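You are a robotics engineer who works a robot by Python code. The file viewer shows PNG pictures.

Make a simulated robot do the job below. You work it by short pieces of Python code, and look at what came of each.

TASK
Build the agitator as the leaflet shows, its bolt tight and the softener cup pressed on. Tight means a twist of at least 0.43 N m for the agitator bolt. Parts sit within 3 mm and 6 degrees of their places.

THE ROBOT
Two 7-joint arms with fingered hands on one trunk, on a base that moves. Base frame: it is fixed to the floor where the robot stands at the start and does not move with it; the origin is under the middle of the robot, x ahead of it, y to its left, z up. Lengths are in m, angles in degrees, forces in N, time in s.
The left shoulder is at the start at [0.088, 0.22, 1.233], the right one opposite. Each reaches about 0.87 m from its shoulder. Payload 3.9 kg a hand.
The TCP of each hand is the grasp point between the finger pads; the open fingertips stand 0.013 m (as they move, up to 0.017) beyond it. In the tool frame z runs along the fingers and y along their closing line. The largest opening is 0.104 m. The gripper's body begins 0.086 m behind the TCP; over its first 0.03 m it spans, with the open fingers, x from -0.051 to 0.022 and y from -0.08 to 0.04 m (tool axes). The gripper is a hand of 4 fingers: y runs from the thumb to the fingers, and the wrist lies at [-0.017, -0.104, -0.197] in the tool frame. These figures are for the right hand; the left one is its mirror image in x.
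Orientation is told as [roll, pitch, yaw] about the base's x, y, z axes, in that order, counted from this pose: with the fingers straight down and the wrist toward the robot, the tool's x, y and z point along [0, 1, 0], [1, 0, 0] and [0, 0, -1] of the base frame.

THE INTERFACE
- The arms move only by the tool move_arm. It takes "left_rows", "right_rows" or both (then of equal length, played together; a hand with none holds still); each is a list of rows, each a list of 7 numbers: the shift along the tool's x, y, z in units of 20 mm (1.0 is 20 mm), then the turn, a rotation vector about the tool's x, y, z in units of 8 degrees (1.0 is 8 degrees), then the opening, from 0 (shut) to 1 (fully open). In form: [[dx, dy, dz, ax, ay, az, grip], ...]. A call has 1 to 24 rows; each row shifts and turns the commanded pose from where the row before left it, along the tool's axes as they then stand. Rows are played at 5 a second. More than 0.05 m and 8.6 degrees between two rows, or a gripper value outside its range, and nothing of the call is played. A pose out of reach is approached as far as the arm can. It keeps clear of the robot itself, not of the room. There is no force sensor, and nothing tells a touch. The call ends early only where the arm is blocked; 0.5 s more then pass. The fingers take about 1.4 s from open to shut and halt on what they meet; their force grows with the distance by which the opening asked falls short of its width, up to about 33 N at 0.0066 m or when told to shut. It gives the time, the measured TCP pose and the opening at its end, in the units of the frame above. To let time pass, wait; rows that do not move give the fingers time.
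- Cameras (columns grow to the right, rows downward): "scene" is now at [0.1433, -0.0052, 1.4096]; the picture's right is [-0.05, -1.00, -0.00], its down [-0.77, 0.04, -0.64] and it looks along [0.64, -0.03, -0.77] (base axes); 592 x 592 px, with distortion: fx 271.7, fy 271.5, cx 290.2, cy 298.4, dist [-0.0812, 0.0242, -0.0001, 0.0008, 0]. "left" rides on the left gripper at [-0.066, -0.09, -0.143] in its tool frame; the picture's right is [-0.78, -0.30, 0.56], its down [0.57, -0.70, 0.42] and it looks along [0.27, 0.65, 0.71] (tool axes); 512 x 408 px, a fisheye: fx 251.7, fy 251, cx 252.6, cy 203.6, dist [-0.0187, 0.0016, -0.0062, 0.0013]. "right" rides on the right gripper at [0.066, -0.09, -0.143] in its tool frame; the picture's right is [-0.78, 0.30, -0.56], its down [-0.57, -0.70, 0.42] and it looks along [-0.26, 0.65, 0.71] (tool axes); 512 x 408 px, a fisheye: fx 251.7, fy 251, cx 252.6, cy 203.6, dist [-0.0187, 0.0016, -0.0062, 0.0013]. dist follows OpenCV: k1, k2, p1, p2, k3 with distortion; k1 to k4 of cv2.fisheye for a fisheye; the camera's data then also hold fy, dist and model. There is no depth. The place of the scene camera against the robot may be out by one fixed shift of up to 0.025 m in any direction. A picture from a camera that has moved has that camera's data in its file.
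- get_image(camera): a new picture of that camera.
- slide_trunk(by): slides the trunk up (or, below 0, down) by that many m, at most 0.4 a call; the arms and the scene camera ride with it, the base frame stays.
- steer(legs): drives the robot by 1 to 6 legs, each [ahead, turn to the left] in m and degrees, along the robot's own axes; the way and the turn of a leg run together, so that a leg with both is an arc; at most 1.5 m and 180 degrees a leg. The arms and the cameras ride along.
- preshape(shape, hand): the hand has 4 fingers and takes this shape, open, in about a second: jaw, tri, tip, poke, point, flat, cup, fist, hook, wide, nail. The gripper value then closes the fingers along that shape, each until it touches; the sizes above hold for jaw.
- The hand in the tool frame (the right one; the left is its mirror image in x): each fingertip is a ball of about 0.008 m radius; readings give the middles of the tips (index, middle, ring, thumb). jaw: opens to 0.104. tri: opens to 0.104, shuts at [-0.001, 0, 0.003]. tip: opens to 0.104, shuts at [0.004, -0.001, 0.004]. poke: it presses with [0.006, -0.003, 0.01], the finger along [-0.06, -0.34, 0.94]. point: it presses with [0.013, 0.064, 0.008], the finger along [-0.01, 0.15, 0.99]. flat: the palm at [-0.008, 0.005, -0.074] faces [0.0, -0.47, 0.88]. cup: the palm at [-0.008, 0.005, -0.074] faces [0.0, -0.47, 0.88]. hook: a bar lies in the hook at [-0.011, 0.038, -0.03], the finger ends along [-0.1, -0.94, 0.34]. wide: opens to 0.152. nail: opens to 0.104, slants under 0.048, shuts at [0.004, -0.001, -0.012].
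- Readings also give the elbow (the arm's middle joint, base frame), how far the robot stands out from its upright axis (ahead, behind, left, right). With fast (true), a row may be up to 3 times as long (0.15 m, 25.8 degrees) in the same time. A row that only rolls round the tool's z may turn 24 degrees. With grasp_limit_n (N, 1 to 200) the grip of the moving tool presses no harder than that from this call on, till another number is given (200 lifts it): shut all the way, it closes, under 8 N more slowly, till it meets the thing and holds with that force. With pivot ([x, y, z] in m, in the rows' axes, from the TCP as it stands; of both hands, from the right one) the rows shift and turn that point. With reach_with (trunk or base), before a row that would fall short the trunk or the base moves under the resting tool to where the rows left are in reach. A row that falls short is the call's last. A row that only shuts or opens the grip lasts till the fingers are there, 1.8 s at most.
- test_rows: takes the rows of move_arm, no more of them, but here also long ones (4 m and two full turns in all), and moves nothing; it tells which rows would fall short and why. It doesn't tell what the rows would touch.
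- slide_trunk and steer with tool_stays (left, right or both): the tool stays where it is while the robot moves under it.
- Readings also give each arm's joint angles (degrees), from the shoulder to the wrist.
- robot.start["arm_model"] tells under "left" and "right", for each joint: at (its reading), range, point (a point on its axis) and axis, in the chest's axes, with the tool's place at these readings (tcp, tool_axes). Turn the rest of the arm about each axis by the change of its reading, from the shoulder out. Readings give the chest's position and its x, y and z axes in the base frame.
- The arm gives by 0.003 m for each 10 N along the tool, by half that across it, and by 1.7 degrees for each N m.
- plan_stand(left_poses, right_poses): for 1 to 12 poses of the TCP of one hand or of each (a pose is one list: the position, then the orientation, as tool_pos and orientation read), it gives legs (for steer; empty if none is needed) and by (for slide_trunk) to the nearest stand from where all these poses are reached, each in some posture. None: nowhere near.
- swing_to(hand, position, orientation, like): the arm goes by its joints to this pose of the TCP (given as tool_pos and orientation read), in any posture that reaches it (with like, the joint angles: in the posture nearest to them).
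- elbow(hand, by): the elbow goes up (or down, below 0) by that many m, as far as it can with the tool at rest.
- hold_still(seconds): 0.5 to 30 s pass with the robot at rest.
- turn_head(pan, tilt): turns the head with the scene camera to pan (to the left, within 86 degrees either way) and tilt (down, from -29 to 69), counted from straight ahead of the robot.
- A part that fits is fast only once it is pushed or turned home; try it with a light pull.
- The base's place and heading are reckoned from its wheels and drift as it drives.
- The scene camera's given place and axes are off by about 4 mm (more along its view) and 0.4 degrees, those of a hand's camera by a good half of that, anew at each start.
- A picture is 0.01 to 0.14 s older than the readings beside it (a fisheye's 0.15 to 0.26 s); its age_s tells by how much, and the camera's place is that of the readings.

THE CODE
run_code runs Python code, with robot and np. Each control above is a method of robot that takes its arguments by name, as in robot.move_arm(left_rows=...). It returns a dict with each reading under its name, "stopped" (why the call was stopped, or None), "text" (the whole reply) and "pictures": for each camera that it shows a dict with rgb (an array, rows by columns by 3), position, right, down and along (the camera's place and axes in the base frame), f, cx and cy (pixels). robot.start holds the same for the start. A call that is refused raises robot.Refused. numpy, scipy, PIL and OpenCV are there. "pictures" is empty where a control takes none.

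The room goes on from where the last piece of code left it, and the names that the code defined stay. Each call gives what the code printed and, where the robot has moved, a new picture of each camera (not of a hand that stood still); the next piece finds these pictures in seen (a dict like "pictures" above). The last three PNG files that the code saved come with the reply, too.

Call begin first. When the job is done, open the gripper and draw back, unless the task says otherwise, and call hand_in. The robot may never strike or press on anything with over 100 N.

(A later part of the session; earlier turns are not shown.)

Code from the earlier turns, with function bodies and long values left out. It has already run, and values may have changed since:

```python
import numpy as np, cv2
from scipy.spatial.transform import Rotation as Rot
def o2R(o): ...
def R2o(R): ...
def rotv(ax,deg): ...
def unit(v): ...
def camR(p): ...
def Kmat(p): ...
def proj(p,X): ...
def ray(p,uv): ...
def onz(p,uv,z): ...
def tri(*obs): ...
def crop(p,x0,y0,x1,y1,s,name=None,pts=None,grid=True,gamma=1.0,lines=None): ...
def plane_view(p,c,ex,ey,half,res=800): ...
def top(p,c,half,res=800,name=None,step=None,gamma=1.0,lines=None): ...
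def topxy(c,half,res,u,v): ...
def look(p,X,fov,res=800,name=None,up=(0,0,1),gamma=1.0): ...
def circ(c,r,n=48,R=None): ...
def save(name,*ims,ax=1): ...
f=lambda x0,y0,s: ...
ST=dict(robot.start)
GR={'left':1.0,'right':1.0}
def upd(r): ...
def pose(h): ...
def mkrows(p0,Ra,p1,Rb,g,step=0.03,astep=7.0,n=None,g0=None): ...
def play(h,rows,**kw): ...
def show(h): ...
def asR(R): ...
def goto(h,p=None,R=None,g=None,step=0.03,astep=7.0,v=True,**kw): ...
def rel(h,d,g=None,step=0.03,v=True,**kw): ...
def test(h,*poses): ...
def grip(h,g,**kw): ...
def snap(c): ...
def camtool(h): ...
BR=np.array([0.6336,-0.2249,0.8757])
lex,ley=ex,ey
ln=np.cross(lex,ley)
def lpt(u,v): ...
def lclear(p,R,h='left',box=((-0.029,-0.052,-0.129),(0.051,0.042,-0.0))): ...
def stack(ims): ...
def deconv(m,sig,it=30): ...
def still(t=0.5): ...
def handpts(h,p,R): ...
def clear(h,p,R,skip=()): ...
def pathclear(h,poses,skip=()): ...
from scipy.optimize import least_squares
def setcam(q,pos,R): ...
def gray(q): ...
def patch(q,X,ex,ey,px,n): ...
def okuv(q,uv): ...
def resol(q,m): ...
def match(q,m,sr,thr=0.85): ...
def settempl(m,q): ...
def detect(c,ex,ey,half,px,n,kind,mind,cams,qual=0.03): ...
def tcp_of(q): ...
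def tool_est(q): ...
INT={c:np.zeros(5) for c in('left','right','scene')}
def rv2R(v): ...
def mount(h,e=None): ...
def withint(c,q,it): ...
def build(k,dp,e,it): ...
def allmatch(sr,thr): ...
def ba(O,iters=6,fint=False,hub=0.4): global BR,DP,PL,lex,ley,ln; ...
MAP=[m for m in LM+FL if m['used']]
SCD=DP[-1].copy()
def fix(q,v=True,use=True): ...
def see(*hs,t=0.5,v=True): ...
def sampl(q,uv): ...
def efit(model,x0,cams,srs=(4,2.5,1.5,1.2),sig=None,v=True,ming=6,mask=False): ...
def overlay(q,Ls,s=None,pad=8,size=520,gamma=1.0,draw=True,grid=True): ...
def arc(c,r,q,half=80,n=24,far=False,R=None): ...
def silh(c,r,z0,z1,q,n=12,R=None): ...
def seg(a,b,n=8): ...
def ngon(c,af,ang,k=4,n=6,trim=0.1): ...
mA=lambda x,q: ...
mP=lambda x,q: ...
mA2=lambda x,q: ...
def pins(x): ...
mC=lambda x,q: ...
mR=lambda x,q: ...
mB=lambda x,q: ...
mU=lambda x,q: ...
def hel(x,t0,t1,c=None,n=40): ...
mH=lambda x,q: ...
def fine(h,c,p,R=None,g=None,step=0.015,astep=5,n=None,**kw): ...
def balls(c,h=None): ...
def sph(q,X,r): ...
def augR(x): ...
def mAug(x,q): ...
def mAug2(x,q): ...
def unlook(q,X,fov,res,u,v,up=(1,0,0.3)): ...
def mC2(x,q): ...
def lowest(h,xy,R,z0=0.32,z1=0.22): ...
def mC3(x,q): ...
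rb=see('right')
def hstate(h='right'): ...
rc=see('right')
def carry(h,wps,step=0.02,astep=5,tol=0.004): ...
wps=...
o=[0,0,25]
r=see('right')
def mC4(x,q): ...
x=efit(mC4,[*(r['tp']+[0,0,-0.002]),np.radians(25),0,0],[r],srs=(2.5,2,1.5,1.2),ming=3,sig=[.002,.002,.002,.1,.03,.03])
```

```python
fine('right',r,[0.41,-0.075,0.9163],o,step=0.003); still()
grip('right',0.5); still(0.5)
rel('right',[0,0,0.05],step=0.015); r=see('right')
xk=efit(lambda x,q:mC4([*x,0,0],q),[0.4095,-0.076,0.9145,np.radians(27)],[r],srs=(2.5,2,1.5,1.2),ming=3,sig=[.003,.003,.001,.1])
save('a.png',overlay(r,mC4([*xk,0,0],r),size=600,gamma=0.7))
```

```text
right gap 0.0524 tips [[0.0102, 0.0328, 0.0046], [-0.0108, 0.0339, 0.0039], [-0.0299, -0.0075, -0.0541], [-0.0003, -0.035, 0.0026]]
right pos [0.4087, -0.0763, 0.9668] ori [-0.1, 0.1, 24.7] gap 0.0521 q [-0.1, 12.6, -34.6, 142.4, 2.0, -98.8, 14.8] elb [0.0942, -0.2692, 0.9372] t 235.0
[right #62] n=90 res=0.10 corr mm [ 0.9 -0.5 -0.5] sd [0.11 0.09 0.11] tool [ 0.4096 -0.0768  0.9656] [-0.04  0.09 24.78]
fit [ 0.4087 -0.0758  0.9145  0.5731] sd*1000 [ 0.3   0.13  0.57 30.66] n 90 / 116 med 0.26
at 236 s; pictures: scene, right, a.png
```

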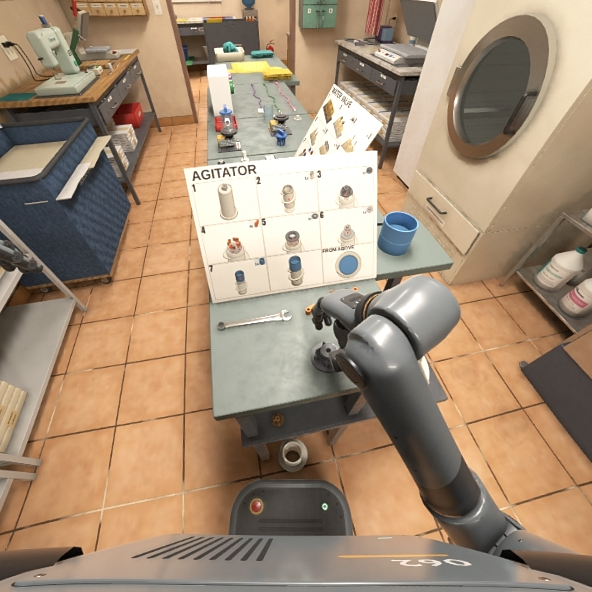

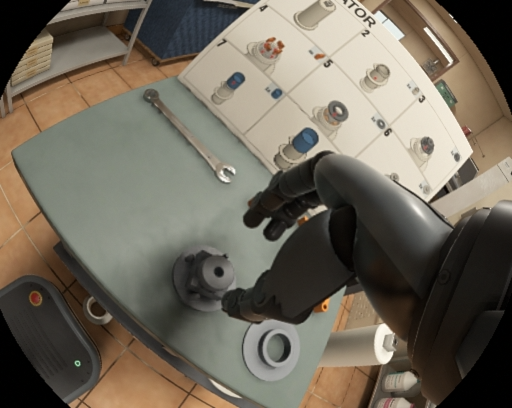

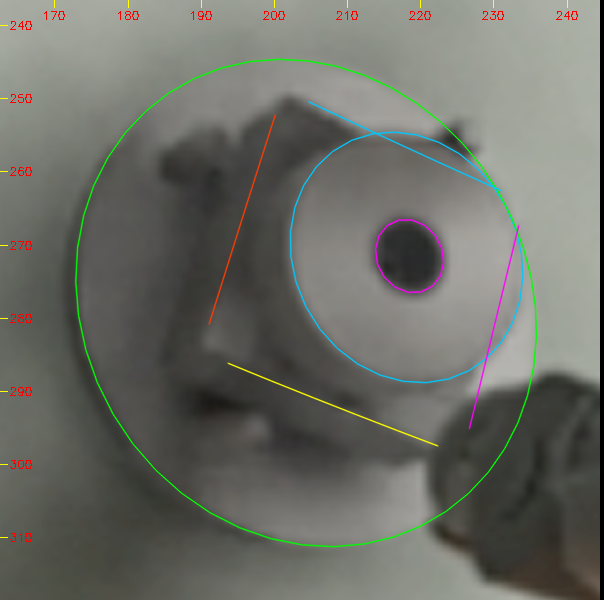

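```python
goto('right',[0.45,-0.12,1.02],[0,0,25]); goto('right',[0.50,-0.35,1.06],[0,0,15])
ODO=[np.eye(3),np.zeros(3)]   # map = ODO[0]@odom + ODO[1]
def pose(h): return ODO[0]@np.array(ST[h+'_tool_pos'],float)+ODO[1],ODO[0]@o2R(ST[h+'_orientation'])
def toodo(p,R): return (ODO[0].T@(np.array(p)-ODO[1])).tolist(),R2o(ODO[0].T@asR(R)).tolist()
def show(h):
    p,R=pose(h); print(h,'pos',p,'ori',R2o(R).round(1),'gap',ST[h+'_finger_gap'],'q',ST[h+'_joint angles'],'elb',(ODO[0]@ST[h+'_elbow']+ODO[1]).round(3),'t',ST['time_s'])
def fix(q,v=True,use=True,wide=False,sr=0.02):
    h=q['cam']; gray(q); A,b=q.setdefault('odo',(ODO[0].copy(),ODO[1].copy()))
    if h=='scene':
        p0=q['position']+SCD[:3]; Rb=rv2R(SCD[3:])@camR(q); t=np.zeros(3); Rc=np.eye(3); s=np.r_[[0.002]*3,[0.003]*3]
    else:
        p0,Rb=tool_est(q); t,Rc=mount(h); s=np.r_[[0.0006]*3,[0.0008]*3]
    p0=A@p0+b; Rb=A@Rb
    if wide: s=s*np.array([30,30,1,1,1,30])
    def B(dp): R=rv2R(dp[3:])@Rb; return withint(setcam(q,p0+dp[:3]+R@t,R@Rc),q,INT[h])
    dp=np.zeros(6); c=B(dp); n=0; med=0; sd=s
    for rep in range(2 if wide else 1):
      if use:
        ob=[(m['X'],match(c,m,0.04 if wide and rep==0 else sr,0.9)) for m in MAP]; ob=[o for o in ob if o[1] is not None]; n=len(ob)
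        if n>=3:
            X=np.array([o[0] for o in ob]); U=np.array([o[1] for o in ob]); hub=4.0 if wide else 2.0
            for it in range(12):
                r=proj(B(dp),X)-U; J=np.stack([(proj(B(dp+np.eye(6)[a]*1e-6),X)-U-r)/1e-6 for a in range(6)],2)
                w=1/0.15**2/(1+(np.linalg.norm(r,axis=1)/hub)**2); hub=max(0.2,hub*0.6)
                H=np.einsum('n,nia,nib->ab',w,J,J)+np.diag(1/s**2); dp=dp-np.linalg.solve(H,np.einsum('n,nia,ni->a',w,J,r)+dp/s**2)
            med=np.median(np.linalg.norm(r,axis=1)); sd=np.sqrt(np.diag(np.linalg.inv(H))); c=B(dp)
    c['tp']=p0+dp[:3]; c['tR']=rv2R(dp[3:])@Rb; c['dp']=dp; c['p0']=p0; c['sd']=sd
    if v: print(f"[{h} #{q.get('id')}] n={n} res={med:.2f} corr mm",np.round(dp[:3]*1000,1),'yaw',round(np.degrees(dp[5]),2),'sd',np.round(sd[:3]*1000,2),'tool',c['tp'],np.round(R2o(c['tR']),2) if h!='scene' else '')
    return c
def reloc(*hs):
    still(); cs=[fix(snap(h),wide=True) for h in hs]
    w=np.array([1/c['sd'][5]**2 for c in cs]); yaw=np.average([c['dp'][5] for c in cs],weights=w); A=rv2R([0,0,yaw])
    w=np.array([1/(c['sd'][0]**2+c['sd'][1]**2+0.0005**2) for c in cs]); b=np.average([c['tp']-A@c['p0'] for c in cs],axis=0,weights=w); b[2]=0
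    ODO[0]=A@ODO[0]; ODO[1]=A@ODO[1]+b; print('ODO',np.degrees(Rot.from_matrix(ODO[0]).as_rotvec()[2]),ODO[1]); return cs
upd(robot.steer(legs=[[-0.28,0]])); print(ST['robot x, y, heading'])
cs=reloc('scene','right','left')
```

```text
right pos [0.452, -0.1197, 1.0195] ori [-0.1, 0.2, 24.8] gap 0.0521 q [11.8, 13.9, -20.0, 140.7, 16.5, -107.5, 12.8] elb [0.1584, -0.2824, 0.9496] t 238.9
   err mm [ 2.   0.3 -0.5] deg 0.3
right pos [0.4997, -0.3498, 1.0584] ori [0.4, -0.2, 15.2] gap 0.0521 q [10.2, 39.4, 16.0, 128.5, 51.0, -100.4, 5.6] elb [0.1492, -0.41, 1.0128] t 241.3
   err mm [-0.3  0.2 -1.6] deg 0.49
[-0.2758, 0.0014, 0.3]
[scene #63] n=130 res=0.13 corr mm [1.7 0.1 0.2] yaw -0.0 sd [0.38 0.18 0.17] tool [-0.1209 -0.0012  1.4024] 
[right #64] n=106 res=0.09 corr mm [ 1.3 -0.6 -0.3] yaw 0.0 sd [0.26 0.2  0.16] tool [ 0.2251 -0.3504  1.0589] [ 0.31 -0.13 15.33]
[left #65] n=52 res=0.11 corr mm [-0.1 -0.2 -0.2] yaw 0.1 sd [0.6  0.52 0.28] tool [0.1157 0.4287 1.1084] [-0.01  0.16 -0.03]
ODO 0.002729581189705387 [ 0.0012 -0.0003  0.    ]
at 247 s; pictures: scene, right, left
```

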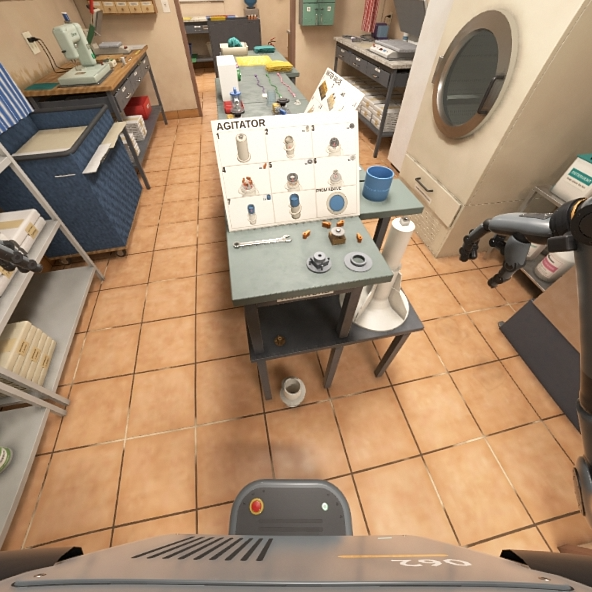

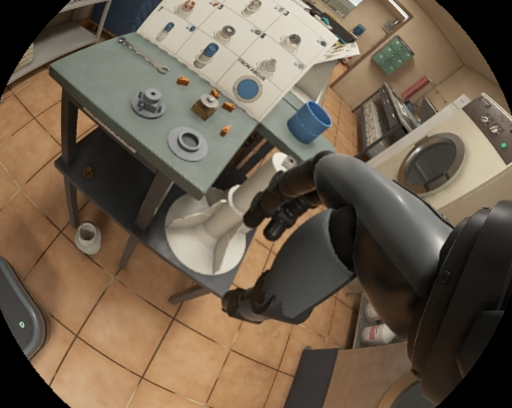

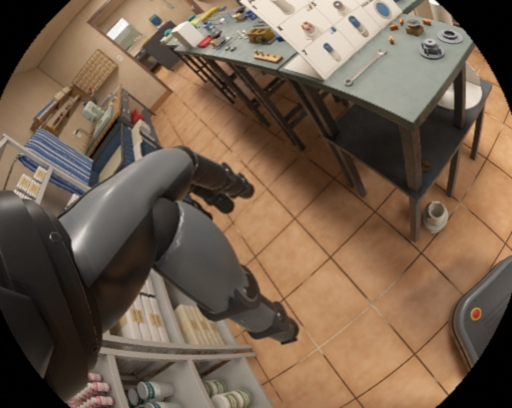

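```python
AM=robot.start['arm_model']
def fk(h,q):
    m=AM[h]; R=np.eye(3); t=np.zeros(3); pts=[]
    for i in range(7):
        p=np.array(m['point'][i]); Ri=rotv(m['axis'][i],q[i]-m['at'][i]); pts.append(R@p+t)
        t=R@(p-Ri@p)+t; R=R@Ri
    return R@np.array(m['tcp'])+t,R@np.array(m['tool_axes']).T,np.array(pts)
def chest(): return ODO[0]@np.array(ST['chest position'])+ODO[1],ODO[0]@np.array(ST['chest axes']).T
def ik(h,p,R,q0,ch=None,wmid=0.002,wq=0.001):
    c,A=chest(); c=c if ch is None else np.array(ch); p=A.T@(np.array(p)-c); R=A.T@asR(R); rg=np.array(AM[h]['range']); mid=rg.mean(1); hw=(rg[:,1]-rg[:,0])/2; q0=np.array(q0,float)
    def F(q):
        a,B,_=fk(h,q); return np.r_[(a-p)*10,Rot.from_matrix(B@R.T).as_rotvec()*2,wmid*10*((q-mid)/hw)**3,wq*(q-q0)/10]
    s=least_squares(F,np.clip(q0,rg[:,0]+1,rg[:,1]-1),bounds=(rg[:,0],rg[:,1]),x_scale=50); a,B,pts=fk(h,s.x)
    return s.x.round(0),round(float(np.linalg.norm(a-p)*1000),1),(A@pts[3]+c).round(2),(A@pts[5]+c).round(2)
def swing(h,p,R,like=None):
    a,b=toodo(p,R); kw={} if like is None else {'like':[float(x) for x in like]}
    upd(robot.swing_to(hand=h,position=a,orientation=b,**kw)); show(h)
for h in('left','right'):
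    a,B,_=fk(h,ST[h+'_joint angles']); c,A=chest(); print(A@a+c,pose(h)[0])
ql=ik('left',[0.15,0.36,1.0],[0,0,-20],[10,40,15,128,50,-100,5]); print(ql)
def side(al,up=1,pitch=0):
    z=np.array([np.cos(np.radians(al))*np.cos(np.radians(pitch)),np.sin(np.radians(al))*np.cos(np.radians(pitch)),-np.sin(np.radians(pitch))]); y=unit(np.cross(z,[0,0,up])); return np.array([np.cross(y,z),y,z]).T
for al in (30,50,70):
    for q0 in ([10,20,0,60,0,0,0],[10,20,0,60,0,-60,-90],[10,20,0,60,90,60,90]):
        print(al,ik('right',[0.32,-0.009,0.11],side(al),q0,ch=[-0.27,0,0.56]))
```

```text
[0.1166 0.4289 1.1088] [0.117  0.428  1.1086]
[ 0.2243 -0.3508  1.0592] [ 0.2256 -0.3507  1.0589]
(array([-21.,  56.,  23., 139.,  65., -75.,   5.]), 0.0, array([-0.27,  0.47,  1.07]), array([0.06, 0.41, 1.2 ]))
30 (array([  7.,   0., -41.,  68.,  81.,  50.,  22.]), 0.0, array([-0.14, -0.2 ,  0.28]), array([ 0.1 , -0.02,  0.09]))
30 (array([  25.,   10.,  -73.,   45.,  -75.,  -68., -133.]), 0.0, array([-0.06, -0.24,  0.3 ]), array([ 0.1 , -0.02,  0.09]))
30 (array([ 12.,   5., -49.,  69.,  91.,  56.,  21.]), 0.0, array([-0.12, -0.22,  0.28]), array([ 0.1 , -0.02,  0.09]))
50 (array([  5.,   7., -37.,  72.,  63.,  29.,  39.]), 0.0, array([-0.15, -0.24,  0.27]), array([ 0.11, -0.09,  0.09]))
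50 (array([  28.,   22.,  -77.,   51.,  -89.,  -54., -118.]), 0.0, array([-0.05, -0.29,  0.32]), array([ 0.11, -0.09,  0.09]))
50 (array([ 10.,  14., -47.,  74.,  79.,  36.,  34.]), 0.0, array([-0.13, -0.27,  0.28]), array([ 0.11, -0.09,  0.09]))
70 (array([ 14.,  17., -49.,  65.,  39.,  29.,  77.]), 0.0, array([-0.11, -0.28,  0.29]), array([ 0.15, -0.16,  0.09]))
70 (array([  5.,  -4.,   0.,  68., 113., -34., -32.]), 0.0, array([-0.14, -0.2 ,  0.28]), array([ 0.15, -0.16,  0.09]))
70 (array([ 18.,  22., -57.,  67.,  56.,  31.,  69.]), 0.0, array([-0.09, -0.3 ,  0.3 ]), array([ 0.15, -0.16,  0.09]))
at 247 s; pictures: none, as the robot has not moved
```

```python
swing('left',[0.17,0.33,1.0],[0,0,-20],like=[0,40,15,128,50,-100,5])
goto('right',[0.18,-0.33,1.0],[0,0,40])
upd(robot.slide_trunk(by=-0.35)); upd(robot.slide_trunk(by=-0.30)); show('right'); show('left'); print(chest())
s,r,l=see('scene','right','left')
save('a.png',*[look(q,[0.32,-0.009,0.1],40,520,gamma=0.7) for q in (s,r,l)])
```

```text
left pos [0.1694 0.3314 1.    ] ori [ -0.1   0.  -20.1] gap 0.0942 q [-10.2, 46.1, 15.7, 138.6, 55.9, -85.2, 5.5] elb [-0.228  0.438  1.023] t 252.4
right pos [ 0.1789 -0.3292  0.9984] ori [ 0.1  0.1 40. ] gap 0.0521 q [-0.5, 36.1, 18.9, 131.3, 64.0, -97.7, -18.5] elb [-0.179 -0.402  0.994] t 254.0
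   err mm [-1.1  0.8 -1.6] deg 0.14
right pos [ 0.1789 -0.3295  0.3484] ori [ 0.1  0.1 40. ] gap 0.0521 q [-0.5, 35.5, 18.7, 131.1, 63.4, -97.7, -18.8] elb [-0.18  -0.399  0.344] t 263.6
left pos [0.1692 0.3305 0.351 ] ori [ -0.    0.1 -20.2] gap 0.0942 q [-10.2, 45.9, 15.2, 138.4, 55.4, -85.0, 5.3] elb [-0.227  0.436  0.376] t 263.6
(array([-0.2751, -0.0016,  0.5738]), array([[ 1.    , -0.0012,  0.0001],
       [ 0.0012,  1.    ,  0.    ],
       [-0.0001,  0.    ,  1.    ]]))
[scene #66] n=11 res=0.16 corr mm [-0.   0.5 -0.2] yaw 0.01 sd [0.78 1.16 0.94] tool [-0.1209 -0.0012  0.7549] 
[right #67] n=6 res=0.47 corr mm [ 0.5 -0.2 -0.1] yaw -0.05 sd [0.55 0.57 0.53] tool [ 0.179  -0.3295  0.3481] [ 0.1   0.07 39.94]
[left #68] n=2 res=0.00 corr mm [0. 0. 0.] yaw 0.0 sd [0.6 0.6 0.6] tool [0.1702 0.3304 0.3516] [ -0.04   0.12 -20.23]
at 265 s; pictures: scene, right, left, a.png
```

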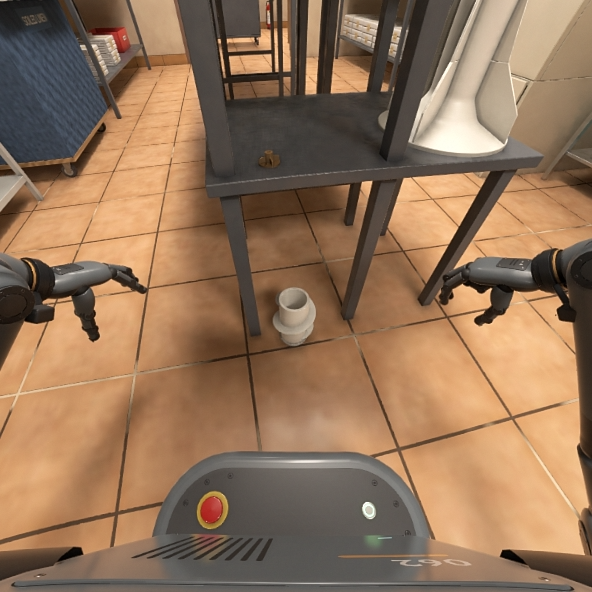

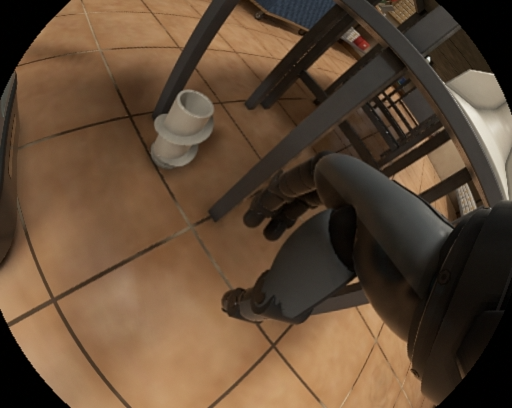

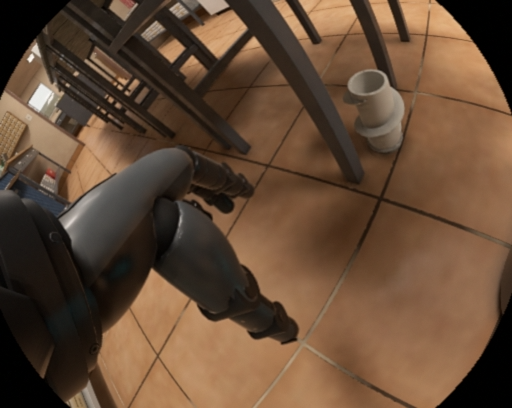

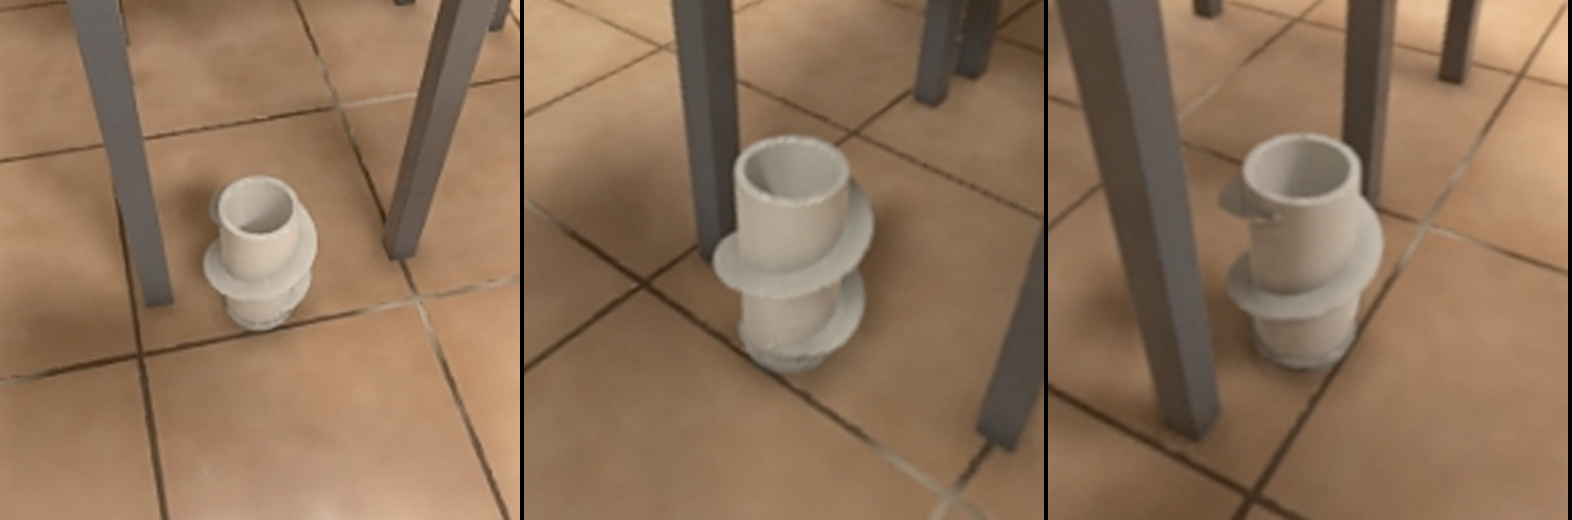

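```python
X0=[0.32,-0.009,0.1]; U=lambda q,u,v:unlook(q,X0,40,520,u,v,up=(0,0,1))
c0,e=tri((s,U(s,257,206)),(r,U(r,793-524,169)),(l,U(l,1302-1048,168))); print(c0,e)
print('leg L',onz(s,U(s,146,305),0),onz(s,U(s,173,304),0),onz(l,U(l,1200-1048,438),0),onz(l,U(l,1220-1048,412),0),onz(l,U(l,1163-1048,428),0))
print('leg R',onz(s,U(s,390,259),0),onz(s,U(s,413,257),0),onz(r,U(r,978-524,435),0),onz(r,U(r,1003-524,449),0))
def helw(c,z0,t0,t1,r=0.0612,n=40):
    t=np.radians(np.linspace(t0,t1,n)); return np.stack([c[0]+r*np.cos(t),c[1]+r*np.sin(t),z0+0.084*t/2/np.pi],1)
def mF(x,q):
    az=np.degrees(np.arctan2(*(q['position'][:2]-x[:2])[::-1]))%360
    return [circ(x[:3],0.0346),circ(x[:3],0.0412),helw(x,x[3],az-80,az+80)]
xf=efit(mF,[*c0,0.062],[s,r,l],srs=(3,2,1.5,1.2),ming=4)
save('a.png',*[overlay(q,mF(xf,q)+[helw(xf,xf[3],-120,480)],size=520,gamma=0.7,pad=14) for q in (s,r,l)])
```

```text
[ 0.327  -0.0089  0.1861] [[0.8, 0.1], [-0.5, -0.5], [-0.7, 0.4]]
leg L [0.3228 0.1296 0.    ] [0.3236 0.0967 0.    ] [0.321  0.1214 0.    ] [0.3261 0.0942 0.    ] [0.3502 0.1341 0.    ]
leg R [ 0.3851 -0.1765 -0.    ] [ 0.3877 -0.2063  0.    ] [ 0.3823 -0.1805  0.    ] [ 0.388  -0.2009  0.    ]
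fit [ 0.3265 -0.0099  0.1871  0.0638] sd*1000 [0.14 0.12 0.15 0.31] n 345 / 405 med 0.22
at 265 s; pictures: a.png
```

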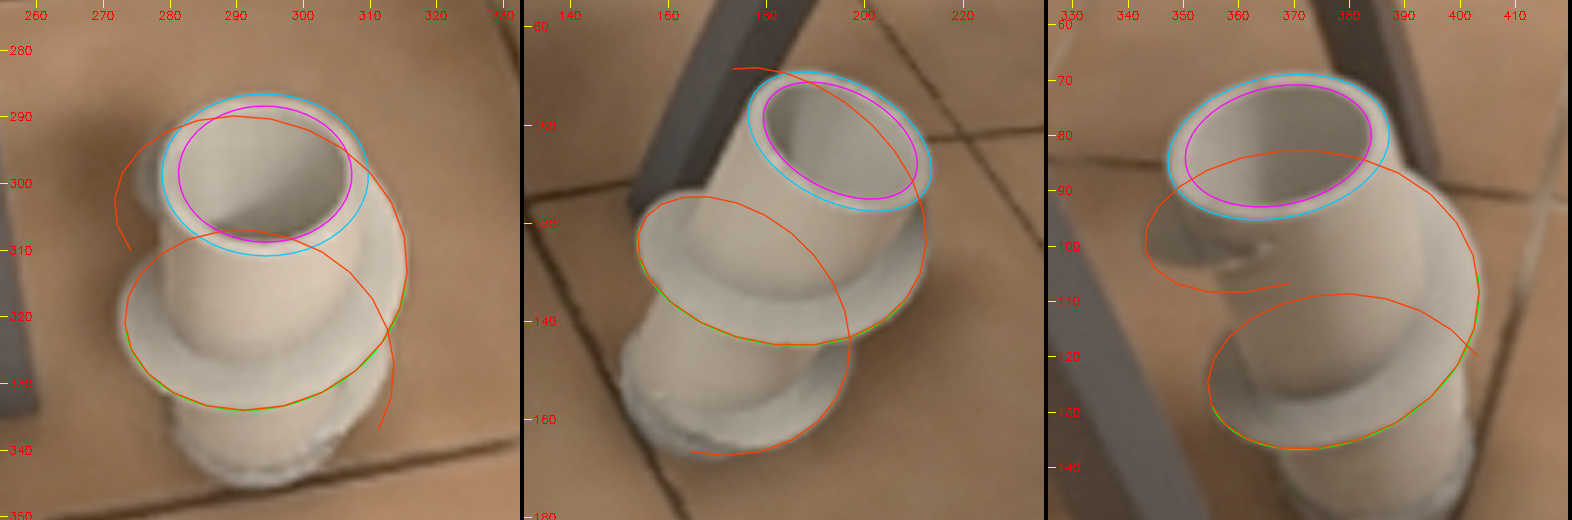

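```python
AF=xf.copy()
upd(robot.preshape(shape='jaw',hand='right')); GR['right']=1.0
test('right',([0.22,-0.20,0.30],side(45,1,45)),([0.22,-0.12,0.28],side(45)))
print(ik('right',[0.22,-0.12,0.28],side(45),ST['right_joint angles']))
```

```text
right hand would fall short: row 2 (row 2: the arm would meet the robot's body; short by 0.035 m and 19.0 degrees; another posture of the arm reaches the last pose; with reach_with the robot looks for a place from which the rows are in reach)
right fingertips at the last pose, as now bent (base frame): [[0.262, -0.159, 0.293], [0.263, -0.159, 0.27], [0.259, -0.159, 0.247], [0.177, -0.077, 0.281]]
(array([-34.,  -6., -20., 123.,  35.,  -5.,  42.]), 0.0, array([-0.34, -0.18,  0.32]), array([ 0.01, -0.19,  0.26]))
at 268 s; pictures: scene, right
```

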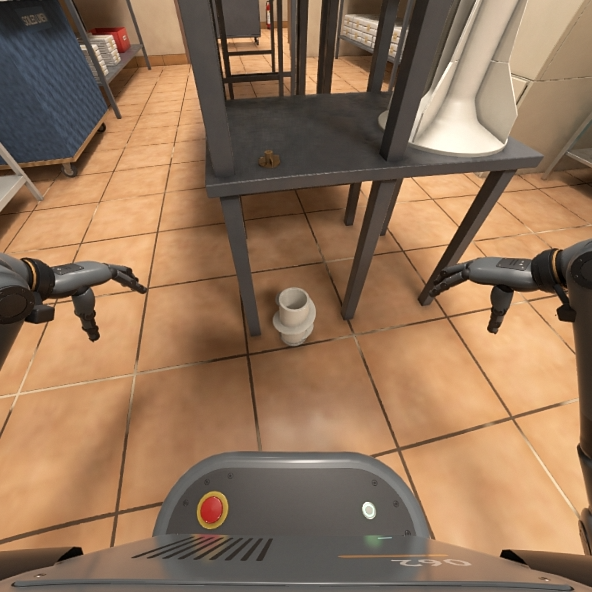

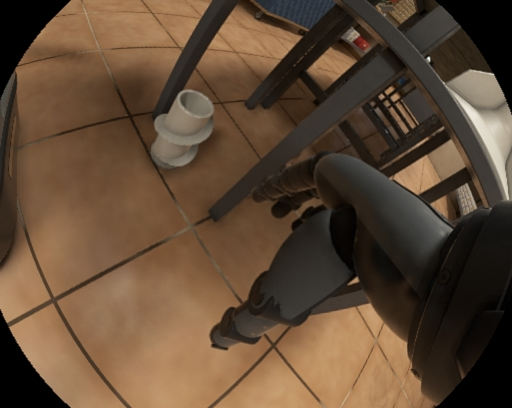

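```python
def frame(z,x):
    z=unit(z); x=unit(np.array(x)-np.dot(x,z)*z); return np.array([x,np.cross(z,x),z]).T
tp=np.array([0.17,-0.02,0.46]); tx=unit(s['position']-tp); tz=np.cross(tx,[0.55,-0.25,0.55]); tz=tz*np.sign(tz[1]); Rv=frame(unit(tz)+np.array([0,0,0]),tx); print(Rv)
print(ik('right',tp,Rv,ST['right_joint angles']))
test('right',([0.15,-0.2,0.42],side(70,1,40)),(tp,Rv))
```

```text
[[-0.7015  0.668   0.2482]
 [ 0.0454 -0.3057  0.9511]
 [ 0.7112  0.6785  0.1841]]
(array([-20.,   4., -10., 131., 120., -35., -41.]), 0.0, array([-0.28, -0.24,  0.29]), array([ 0.06, -0.18,  0.34]))
right hand would fall short: row 1, 2 (row 1: joint 1, 4 at its end (1 is at the shoulder); short by 0.056 m and 29.0 degrees; another posture of the arm reaches the last pose; with reach_with the robot looks for a place from which the rows are in reach)
right fingertips at the last pose, as now bent (base frame): [[0.199, -0.036, 0.51], [0.216, -0.035, 0.494], [0.233, -0.039, 0.477], [0.128, -0.001, 0.421]]
at 270 s; pictures: scene
```

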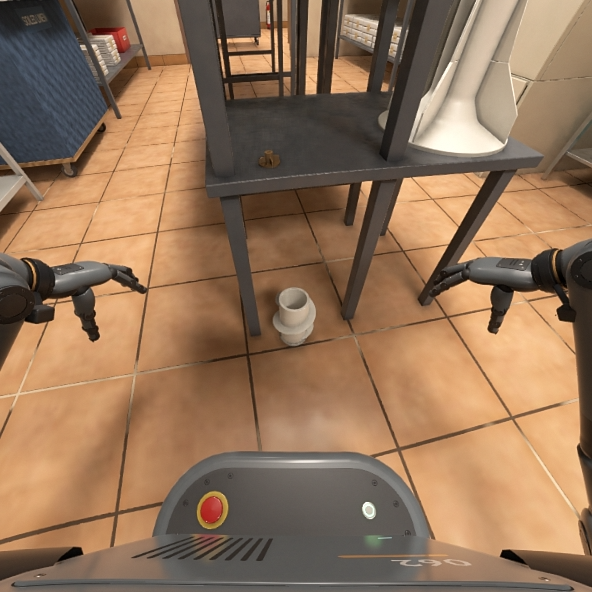

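```python
def wfk(h,q):
    c,A=chest(); a,B,pts=fk(h,q); return A@a+c,A@B,pts@A.T+c
def jrows(h,q1,step=0.035,astep=7.5):
    q0=np.array(ST[h+'_joint angles']); q1=np.array(q1,float); T=np.linspace(0,1,201); F=[wfk(h,q0+(q1-q0)*t) for t in T]
    keep=[0]
    for i in range(1,201):
        a=F[keep[-1]]
        if i==200 or np.linalg.norm(F[i+1][0]-a[0])>step or np.degrees(Rot.from_matrix(a[1].T@F[i+1][1]).magnitude())>astep: keep.append(i)
    rows=[]
    for i,j in zip(keep[:-1],keep[1:]): rows+=mkrows(F[i][0],F[i][1],F[j][0],F[j][1],GR[h],n=1)
    return rows,np.array([F[i][0] for i in keep])
def trows(h,rows): print(len(rows),robot.test_rows(**{h+'_rows':rows[:24]})['text'].split('\n')[0])
q1=ik('right',tp,Rv,[-10,20,0,125,110,-50,-30])[0]; print(q1)
rows,pp=jrows('right',q1); print(pp[::2].round(2).tolist()); trows('right',rows)
```

```text
[-19.   7. -10. 131. 123. -34. -43.]
[[0.18, -0.33, 0.35], [0.18, -0.27, 0.33], [0.18, -0.2, 0.33], [0.17, -0.14, 0.34], [0.17, -0.09, 0.36], [0.16, -0.06, 0.39], [0.16, -0.04, 0.42], [0.17, -0.02, 0.44], [0.17, -0.02, 0.46]]
16 every row is in reach
at 273 s; pictures: scene
```

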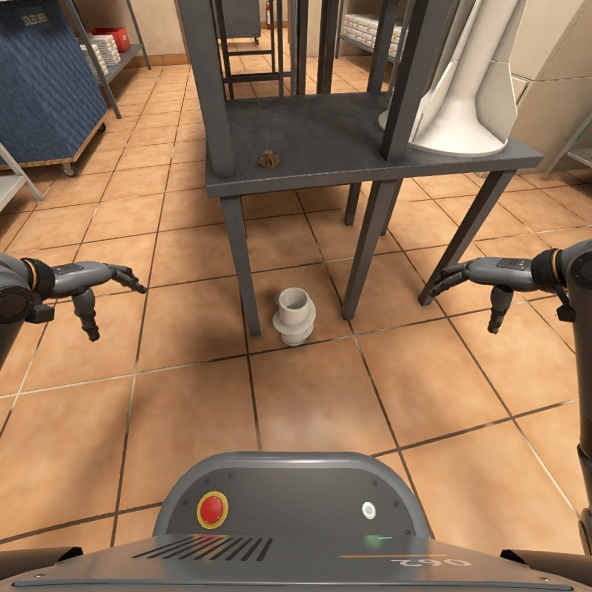

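```python
play('right',rows); show('right')
def profile(q,xs=0.0,half=0.11,res=500,c=(0,0,-0.045),h='right',marks=()):
    p,R=pose(h); a=plane_view(q,p+R@np.array([xs,c[1],c[2]]),R[:,1],-R[:,2],half,res); a=(255*(a/255.)**0.7).astype(np.uint8); k=res/2/half
    T=lambda y,z:(int((res-1)/2+(y-c[1])*k),int((res-1)/2+(z-c[2])*k))
    st=20 if half>0.06 else 10
    for v in range(-200,200,st):
        for w in range(-200,200,st): cv2.circle(a,T(v/1000,w/1000),1,(255,255,0) if v and w else (255,0,0),-1)
    for t in ST[h+'_fingertips']: cv2.circle(a,T(t[1],t[2]),int(0.008*k),(0,255,255),1)
    for y,z,rr in marks: cv2.circle(a,T(y,z),int(rr*k),(255,0,255),1)
    return a
out=[]; PROF={}
for shp,gs in(('jaw',(1.0,0.79)),('wide',(1.0,0.6)),('tri',(0.79,)),('tip',(0.25,)),('nail',(0.45,0.25,0.08))):
    upd(robot.preshape(shape=shp,hand='right'))
    for g in gs:
        play('right',[[0,0,0,0,0,0,g]]); still(1.2); q=fix(snap('scene'),v=False); print(shp,g,end=' '); hstate()
        PROF[shp,g]=q; out.append(profile(q,marks=[(0,-0.02,0.0412)] if g>0.5 else ()))
save('a.png',*out[:3]); save('b.png',*out[3:6]); save('c.png',*out[6:])
```

```text
right pos [ 0.1688 -0.0193  0.4592] ori [104.  -43.1 -24. ] gap 0.0939 q [-18.4, 9.9, -10.4, 131.3, 126.3, -32.0, -44.5] elb [-0.274 -0.267  0.294] t 278.2
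jaw 1.0 t 280.9 gap 0.0939 tips mm [[12.1, 58.7, 1.6], [-11.9, 58.8, 4.4], [-33.8, 60.4, 1.1], [0.6, -60.1, 0.5]]
jaw 0.79 t 284.2 gap 0.0846 tips mm [[10.9, 48.4, 3.8], [-11.3, 48.9, 3.8], [-34.3, 49.0, 2.1], [0.5, -50.4, 3.1]]
wide 1.0 t 287.5 gap 0.1515 tips mm [[15.4, 83.3, -14.3], [-11.0, 84.1, -13.5], [-36.9, 83.2, -17.3], [-0.4, -84.4, -13.4]]
wide 0.6 t 291.0 gap 0.0905 tips mm [[12.0, 53.0, 3.8], [-12.1, 54.7, 5.2], [-33.7, 54.2, 0.1], [0.3, -54.8, 2.8]]
tri 0.79 t 295.0 gap 0.0841 tips mm [[11.0, 49.5, 4.1], [-11.1, 48.9, 3.5], [-30.6, -7.0, -53.8], [-0.4, -49.9, 2.9]]
tip 0.25 t 299.8 gap 0.0268 tips mm [[9.5, 20.7, 5.0], [-10.9, -3.6, -46.3], [-30.6, -7.0, -53.8], [0.3, -22.8, 2.8]]
nail 0.45 t 304.9 gap 0.0469 tips mm [[10.2, 29.1, -11.5], [-11.0, -3.1, -46.0], [-30.6, -7.0, -53.8], [1.0, -32.5, -12.5]]
nail 0.25 t 308.4 gap 0.0261 tips mm [[7.8, 20.0, -11.0], [-11.0, -3.1, -46.0], [-30.6, -7.0, -53.8], [0.6, -22.1, -13.5]]
nail 0.08 t 311.8 gap 0.0087 tips mm [[8.1, 11.2, -11.9], [-11.4, -2.9, -45.9], [-30.0, -7.0, -54.2], [1.1, -12.8, -14.0]]
at 312 s; pictures: scene, right, a.png, b.png, c.png
```

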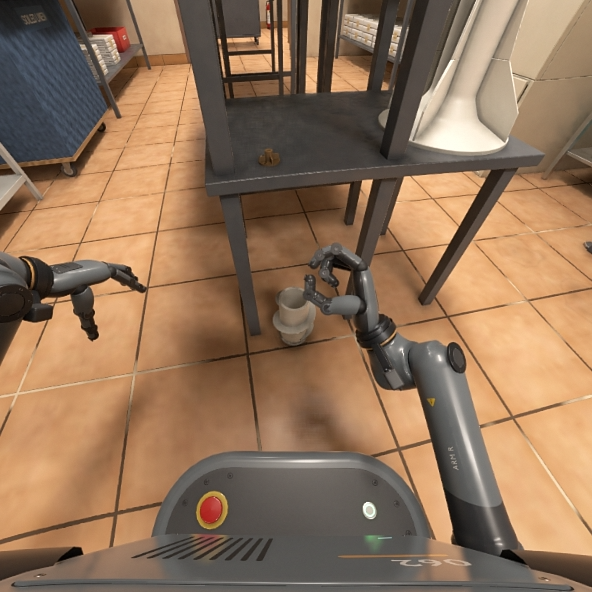

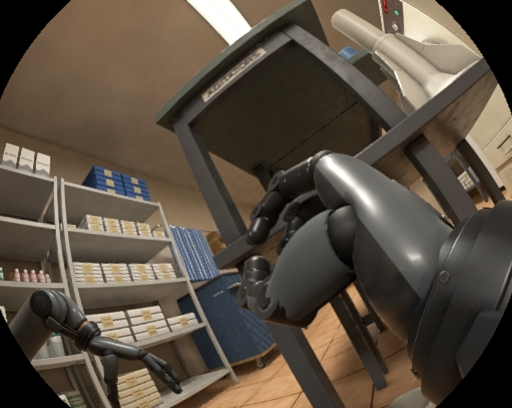

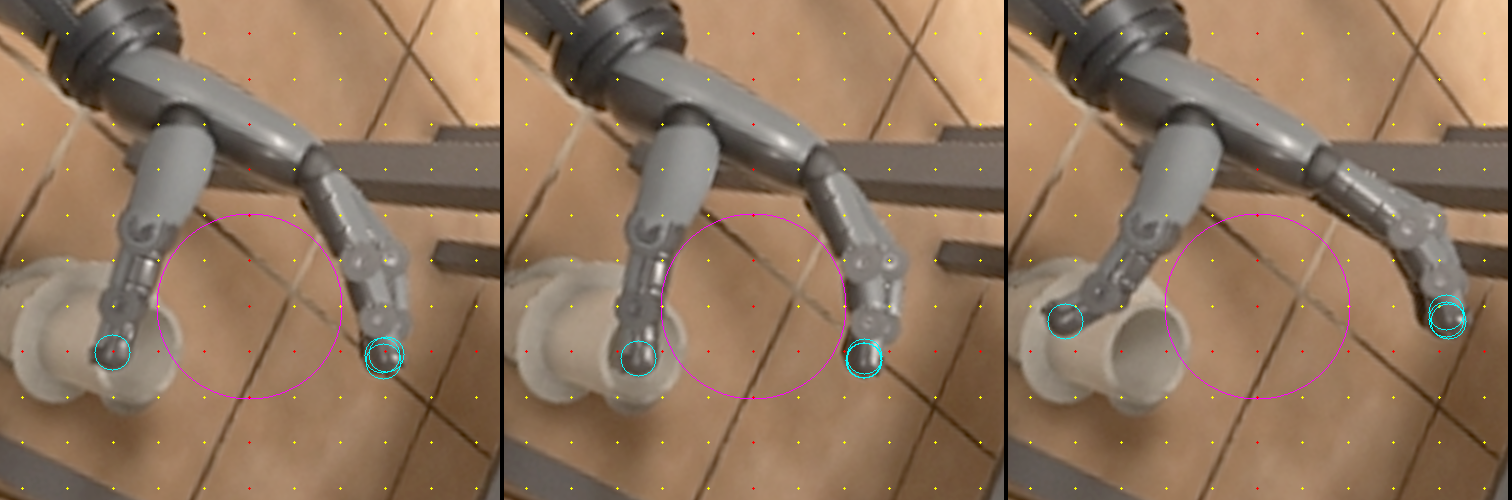

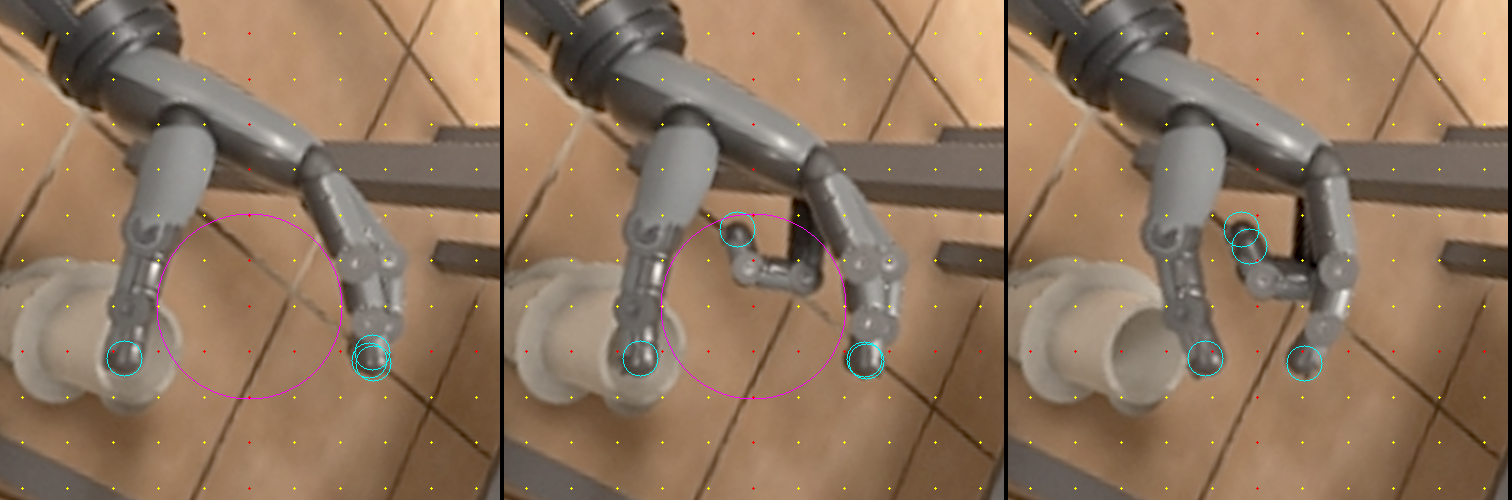

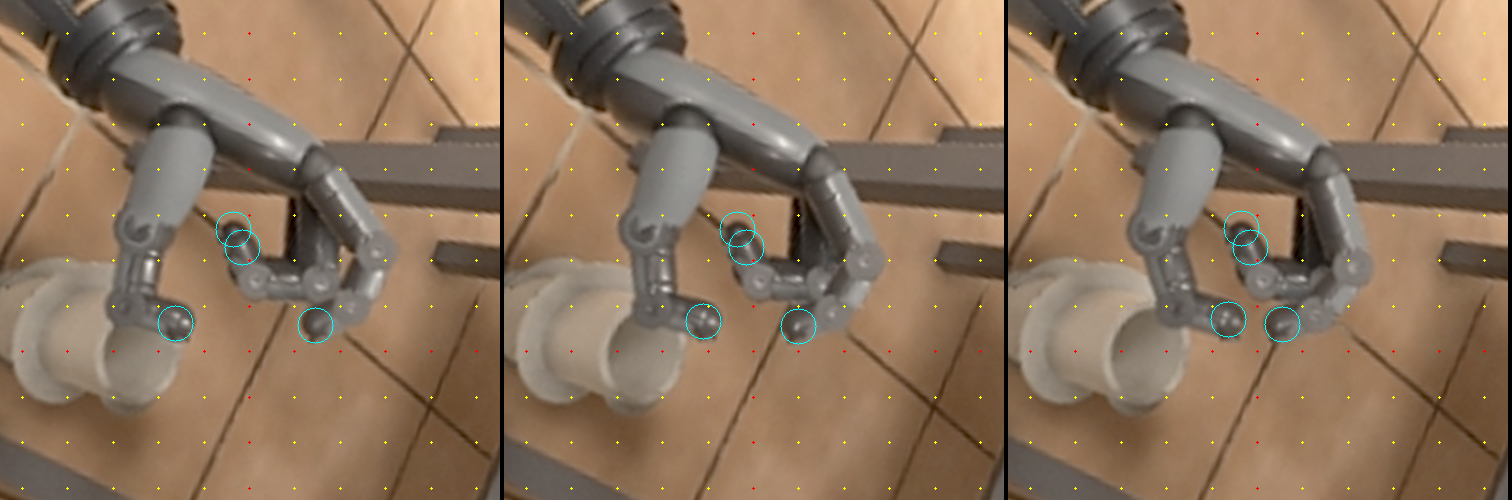

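```python
upd(robot.preshape(shape='wide',hand='right')); play('right',[[0,0,0,0,0,0,0.9]])
AL=60; Rg=side(AL,1,12); zv=AF[3]-0.0015+0.084*(AL+180)/360
Gc=np.array([AF[0],AF[1],zv-0.036]); Gp=Gc+0.008*Rg[:,2]; ad=np.array([np.cos(np.radians(AL)),np.sin(np.radians(AL)),0])
print(Gp)
for p in (Gp-0.14*ad+[0,0,0.1],Gp-0.12*ad,Gp):
    for q0 in ([10,20,-50,75,60,30,45],[20,25,-70,60,-80,-50,-120]): print(p,ik('right',p,Rg,q0))
q1=ik('right',Gp-0.14*ad+[0,0,0.1],Rg,[0,30,-50,100,70,10,30],wq=0.003)[0]; print(q1)
rows,pp=jrows('right',q1); print(pp[::2].round(2).tolist())
rows2=mkrows(Gp-0.14*ad+[0,0,0.1],Rg,Gp-0.12*ad,Rg,0.9,n=3)+mkrows(Gp-0.12*ad,Rg,Gp,Rg,0.9,n=3)
trows('right',rows+rows2)
```

```text
[ 0.3304 -0.0031  0.0807]
[ 0.2604 -0.1243  0.1807] (array([-15.,  18., -22., 105.,  38.,  -4.,  55.]), 0.0, array([-0.26, -0.3 ,  0.3 ]), array([ 0.07, -0.24,  0.21]))
[ 0.2604 -0.1243  0.1807] (array([  22.,   58.,  -71.,   88.,  -90.,  -37., -125.]), 0.0, array([-0.1 , -0.45,  0.42]), array([ 0.07, -0.24,  0.21]))
[ 0.2704 -0.107   0.0807] (array([  0.,  28., -42.,  83.,  66.,  19.,  43.]), 0.0, array([-0.18, -0.34,  0.31]), array([ 0.08, -0.22,  0.11]))
[ 0.2704 -0.107   0.0807] (array([  27.,   42.,  -81.,   62.,  -98.,  -44., -111.]), 0.0, array([-0.07, -0.38,  0.37]), array([ 0.08, -0.22,  0.11]))
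[ 0.3304 -0.0031  0.0807] (array([ 14.,  14., -44.,  69.,  79.,  19.,  29.]), 0.0, array([-0.11, -0.27,  0.3 ]), array([ 0.14, -0.12,  0.11]))
[ 0.3304 -0.0031  0.0807] (array([  34.,   23.,  -81.,   45.,  -94.,  -40., -114.]), 0.0, array([-0.03, -0.29,  0.35]), array([ 0.14, -0.12,  0.11]))
[  5.  52. -45. 109. 116.  24.  11.]
[[0.17, -0.02, 0.46], [0.19, 0.01, 0.41], [0.21, 0.01, 0.34], [0.22, -0.01, 0.28], [0.24, -0.05, 0.23], [0.26, -0.1, 0.19]]
17 right hand would fall short: row 15, 17 (row 15: the arm would meet the robot's body; short by 0.01 m and 0.0 degrees; the last pose is in reach with the trunk moved by 0.05 m; with reach_with the robot looks for a place from which the rows are in reach)
at 317 s; pictures: scene, right
```

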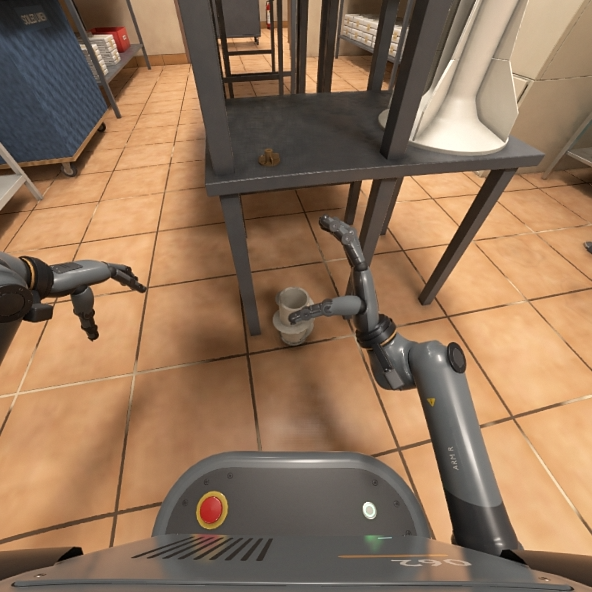

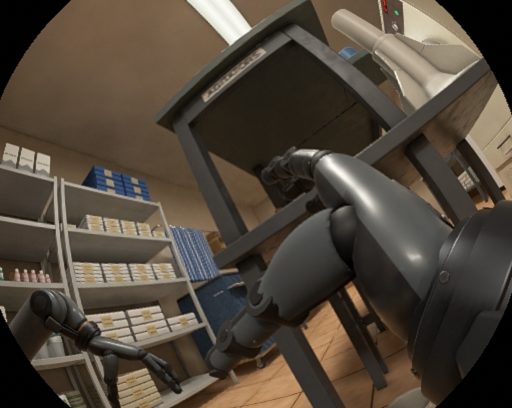

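```python
upd(robot.slide_trunk(by=0.05))
def hsph(h,half=None):
    s=1 if h=='right' else -1; tips=np.array(ST[h+'_fingertips']); S=[]
    tips=tips*[s,1,1]
    for i,x in enumerate((0.012,-0.011,-0.034)):
        t=tips[i].copy()
        if t[2]<-0.03: S+=[[x,0.024,-0.034,0.01],[x,0.0,-0.034,0.01],[x,0.024,-0.06,0.01]]; continue
        if half is not None: t[1]=half
        m=np.array([x,0.03,-0.082]); k=np.array([x,min(0.075,0.032+0.5*t[1]+0.004*(i==1)),-0.042])
        for a,b in((m,k),(k,t)):
            for u in np.linspace(0,1,5): S.append([*(a+(b-a)*u),0.009])
    t=tips[3].copy()
    if half is not None: t[1]=-half
    m=np.array([0,-0.028,-0.095]); k=np.array([0,-0.045,-0.053])
    for u in np.linspace(0,1,4): S.append([*(m+(k-m)*u),0.016])
    for u in np.linspace(0,1,6): S.append([*(k+(t-k)*u),0.011-0.002*u])
    for x in(0.008,-0.03):
        for u in np.linspace(0,1,5): S.append([x,-0.04+0.065*u,-0.118+0.032*u,0.016])
    S+=[[-0.015,-0.06,-0.135,0.035],[-0.017,-0.085,-0.17,0.045],[-0.017,-0.104,-0.197,0.06],[0.069,-0.096,-0.15,0.028],[0.04,-0.09,-0.16,0.02]]
    S=np.array(S); S[:,0]*=s; return S
TY=np.radians(11.75); TR_=rv2R([0,0,TY])
def box(x0,x1,y0,y1,z0,z1): return ('box',np.array([x0,y0,z0]),np.array([x1,y1,z1]))
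tb=lambda x,y:(TR_.T@[x,y,0])[:2]
print([tb(*v).round(3) for v in((0.367,-0.275),(0.629,-0.226),(0.283,0.135),(0.321,0.1214),(0.3261,0.0942),(0.3823,-0.1805),(0.388,-0.2009),(0.4461,-0.4745),(0.4232,-0.5233))])
OB={'table':box(0.303,1.5,-0.346,0.076,0.80,0.883),'side':box(0.575,0.81,-0.60,-0.34,0.85,0.883),'shelf':box(0.305,0.62,-0.60,0.076,0.49,0.53),
 'legL':box(0.335,0.375,0.022,0.062,0,0.85),'legR':box(0.335,0.375,-0.288,-0.248,0,0.85),'legRR':box(0.335,0.375,-0.58,-0.54,0,0.5),
 'post':('cyl',[0.5488,-0.336],0.034,0.5,0.932),'abase':('cyl',[0.5488,-0.336],0.075,0.5,0.75),'cup':('cyl',[0.7665,-0.299],0.046,0.87,0.965),'bolt':('cyl',[0.5116,-0.1346],0.026,0.87,0.921),'cam':('cyl',[0.4087,-0.0758],0.034,0.87,0.915),'ring':('cyl',[0.4196,-0.1842],0.039,0.87,0.892),
 'auger':('cyl',AF[:2],0.062,0,0.187),'floor':box(-5,5,-5,5,-1,0)}
def dists(X,r,skip=()):
    out={}
    for k,o_ in OB.items():
        if k in skip: continue
        if o_[0]=='box':
            Y=X@TR_; d=np.maximum(o_[1]-Y,Y-o_[2])
        else: d=np.stack([np.hypot(*(X[:,:2]-o_[1]).T)-o_[2],np.maximum(o_[3]-X[:,2],X[:,2]-o_[4])],1)
        out[k]=(np.linalg.norm(np.maximum(d,0),axis=1)+np.minimum(d.max(1),0)-r).min()
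    if 'leaflet' not in skip:
        q=(X-BR)@np.array([lex,ley,ln]).T
        dd=np.stack([np.maximum(0,np.maximum(q[:,0],-0.425-q[:,0])),np.maximum(0,np.maximum(q[:,1]-0.31,-q[:,1])),np.maximum(q[:,2],0)],1); out['leaflet']=(np.linalg.norm(dd,axis=1)-r).min()
    return out
def clear(h,p,R,skip=(),extra=None,n=1):
    S=hsph(h) if extra is None else np.r_[hsph(h),extra]; out=dists(np.array(p)+S[:,:3]@asR(R).T,S[:,3],skip); ks=sorted(out,key=out.get)
    return (ks[0],round(float(out[ks[0]]),3)) if n==1 else [(k,round(float(out[k]),3)) for k in ks[:n]]
def rowsclear(h,rows,skip=(),extra=None):
    p,R=pose(h); res={}
    for w in rows:
        for i in range(2):
            k,d=clear(h,p+R@np.array(w[:3])*0.01*(i+1),R@rv2R(np.radians(np.array(w[3:6])*4*(i+1))),skip,extra); res[k]=min(res.get(k,9),d)
        p=p+R@np.array(w[:3])*0.02; R=R@rv2R(np.radians(np.array(w[3:6])*8))
    return res
def wrows(h,wps,step=0.035,astep=7.5,g=None):
    p0,Ra=pose(h); rows=[]
    for p,R in wps:
        R=asR(R); p=np.array(p,float); rows+=mkrows(p0,Ra,p,R,GR[h] if g is None else g,step,astep); p0,Ra=p,R
    return rows
wps=[([0.20,-0.10,0.32],side(65,1,12)),(Gp-0.15*ad+[0,0,0.11],Rg),(Gp-0.12*ad,Rg)]
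rows=wrows('right',wps); print(rowsclear('right',rows)); trows('right',wrows('right',wps+[(Gp,Rg)]))
```

```text
[array([ 0.303, -0.344]), array([ 0.57 , -0.349]), array([0.305, 0.075]), array([0.339, 0.053]), array([0.338, 0.026]), array([ 0.338, -0.255]), array([ 0.339, -0.276]), array([ 0.34 , -0.555]), array([ 0.308, -0.599])]
{'shelf': 0.067, 'legR': 0.043, 'floor': 0.038}
20 right hand would fall short: row 17, 19, 20 (row 17: the arm would meet the robot's body; short by 0.03 m and 0.0 degrees; another posture of the arm reaches the last pose; with reach_with the robot looks for a place from which the rows are in reach)
at 321 s; pictures: scene, right, left
```

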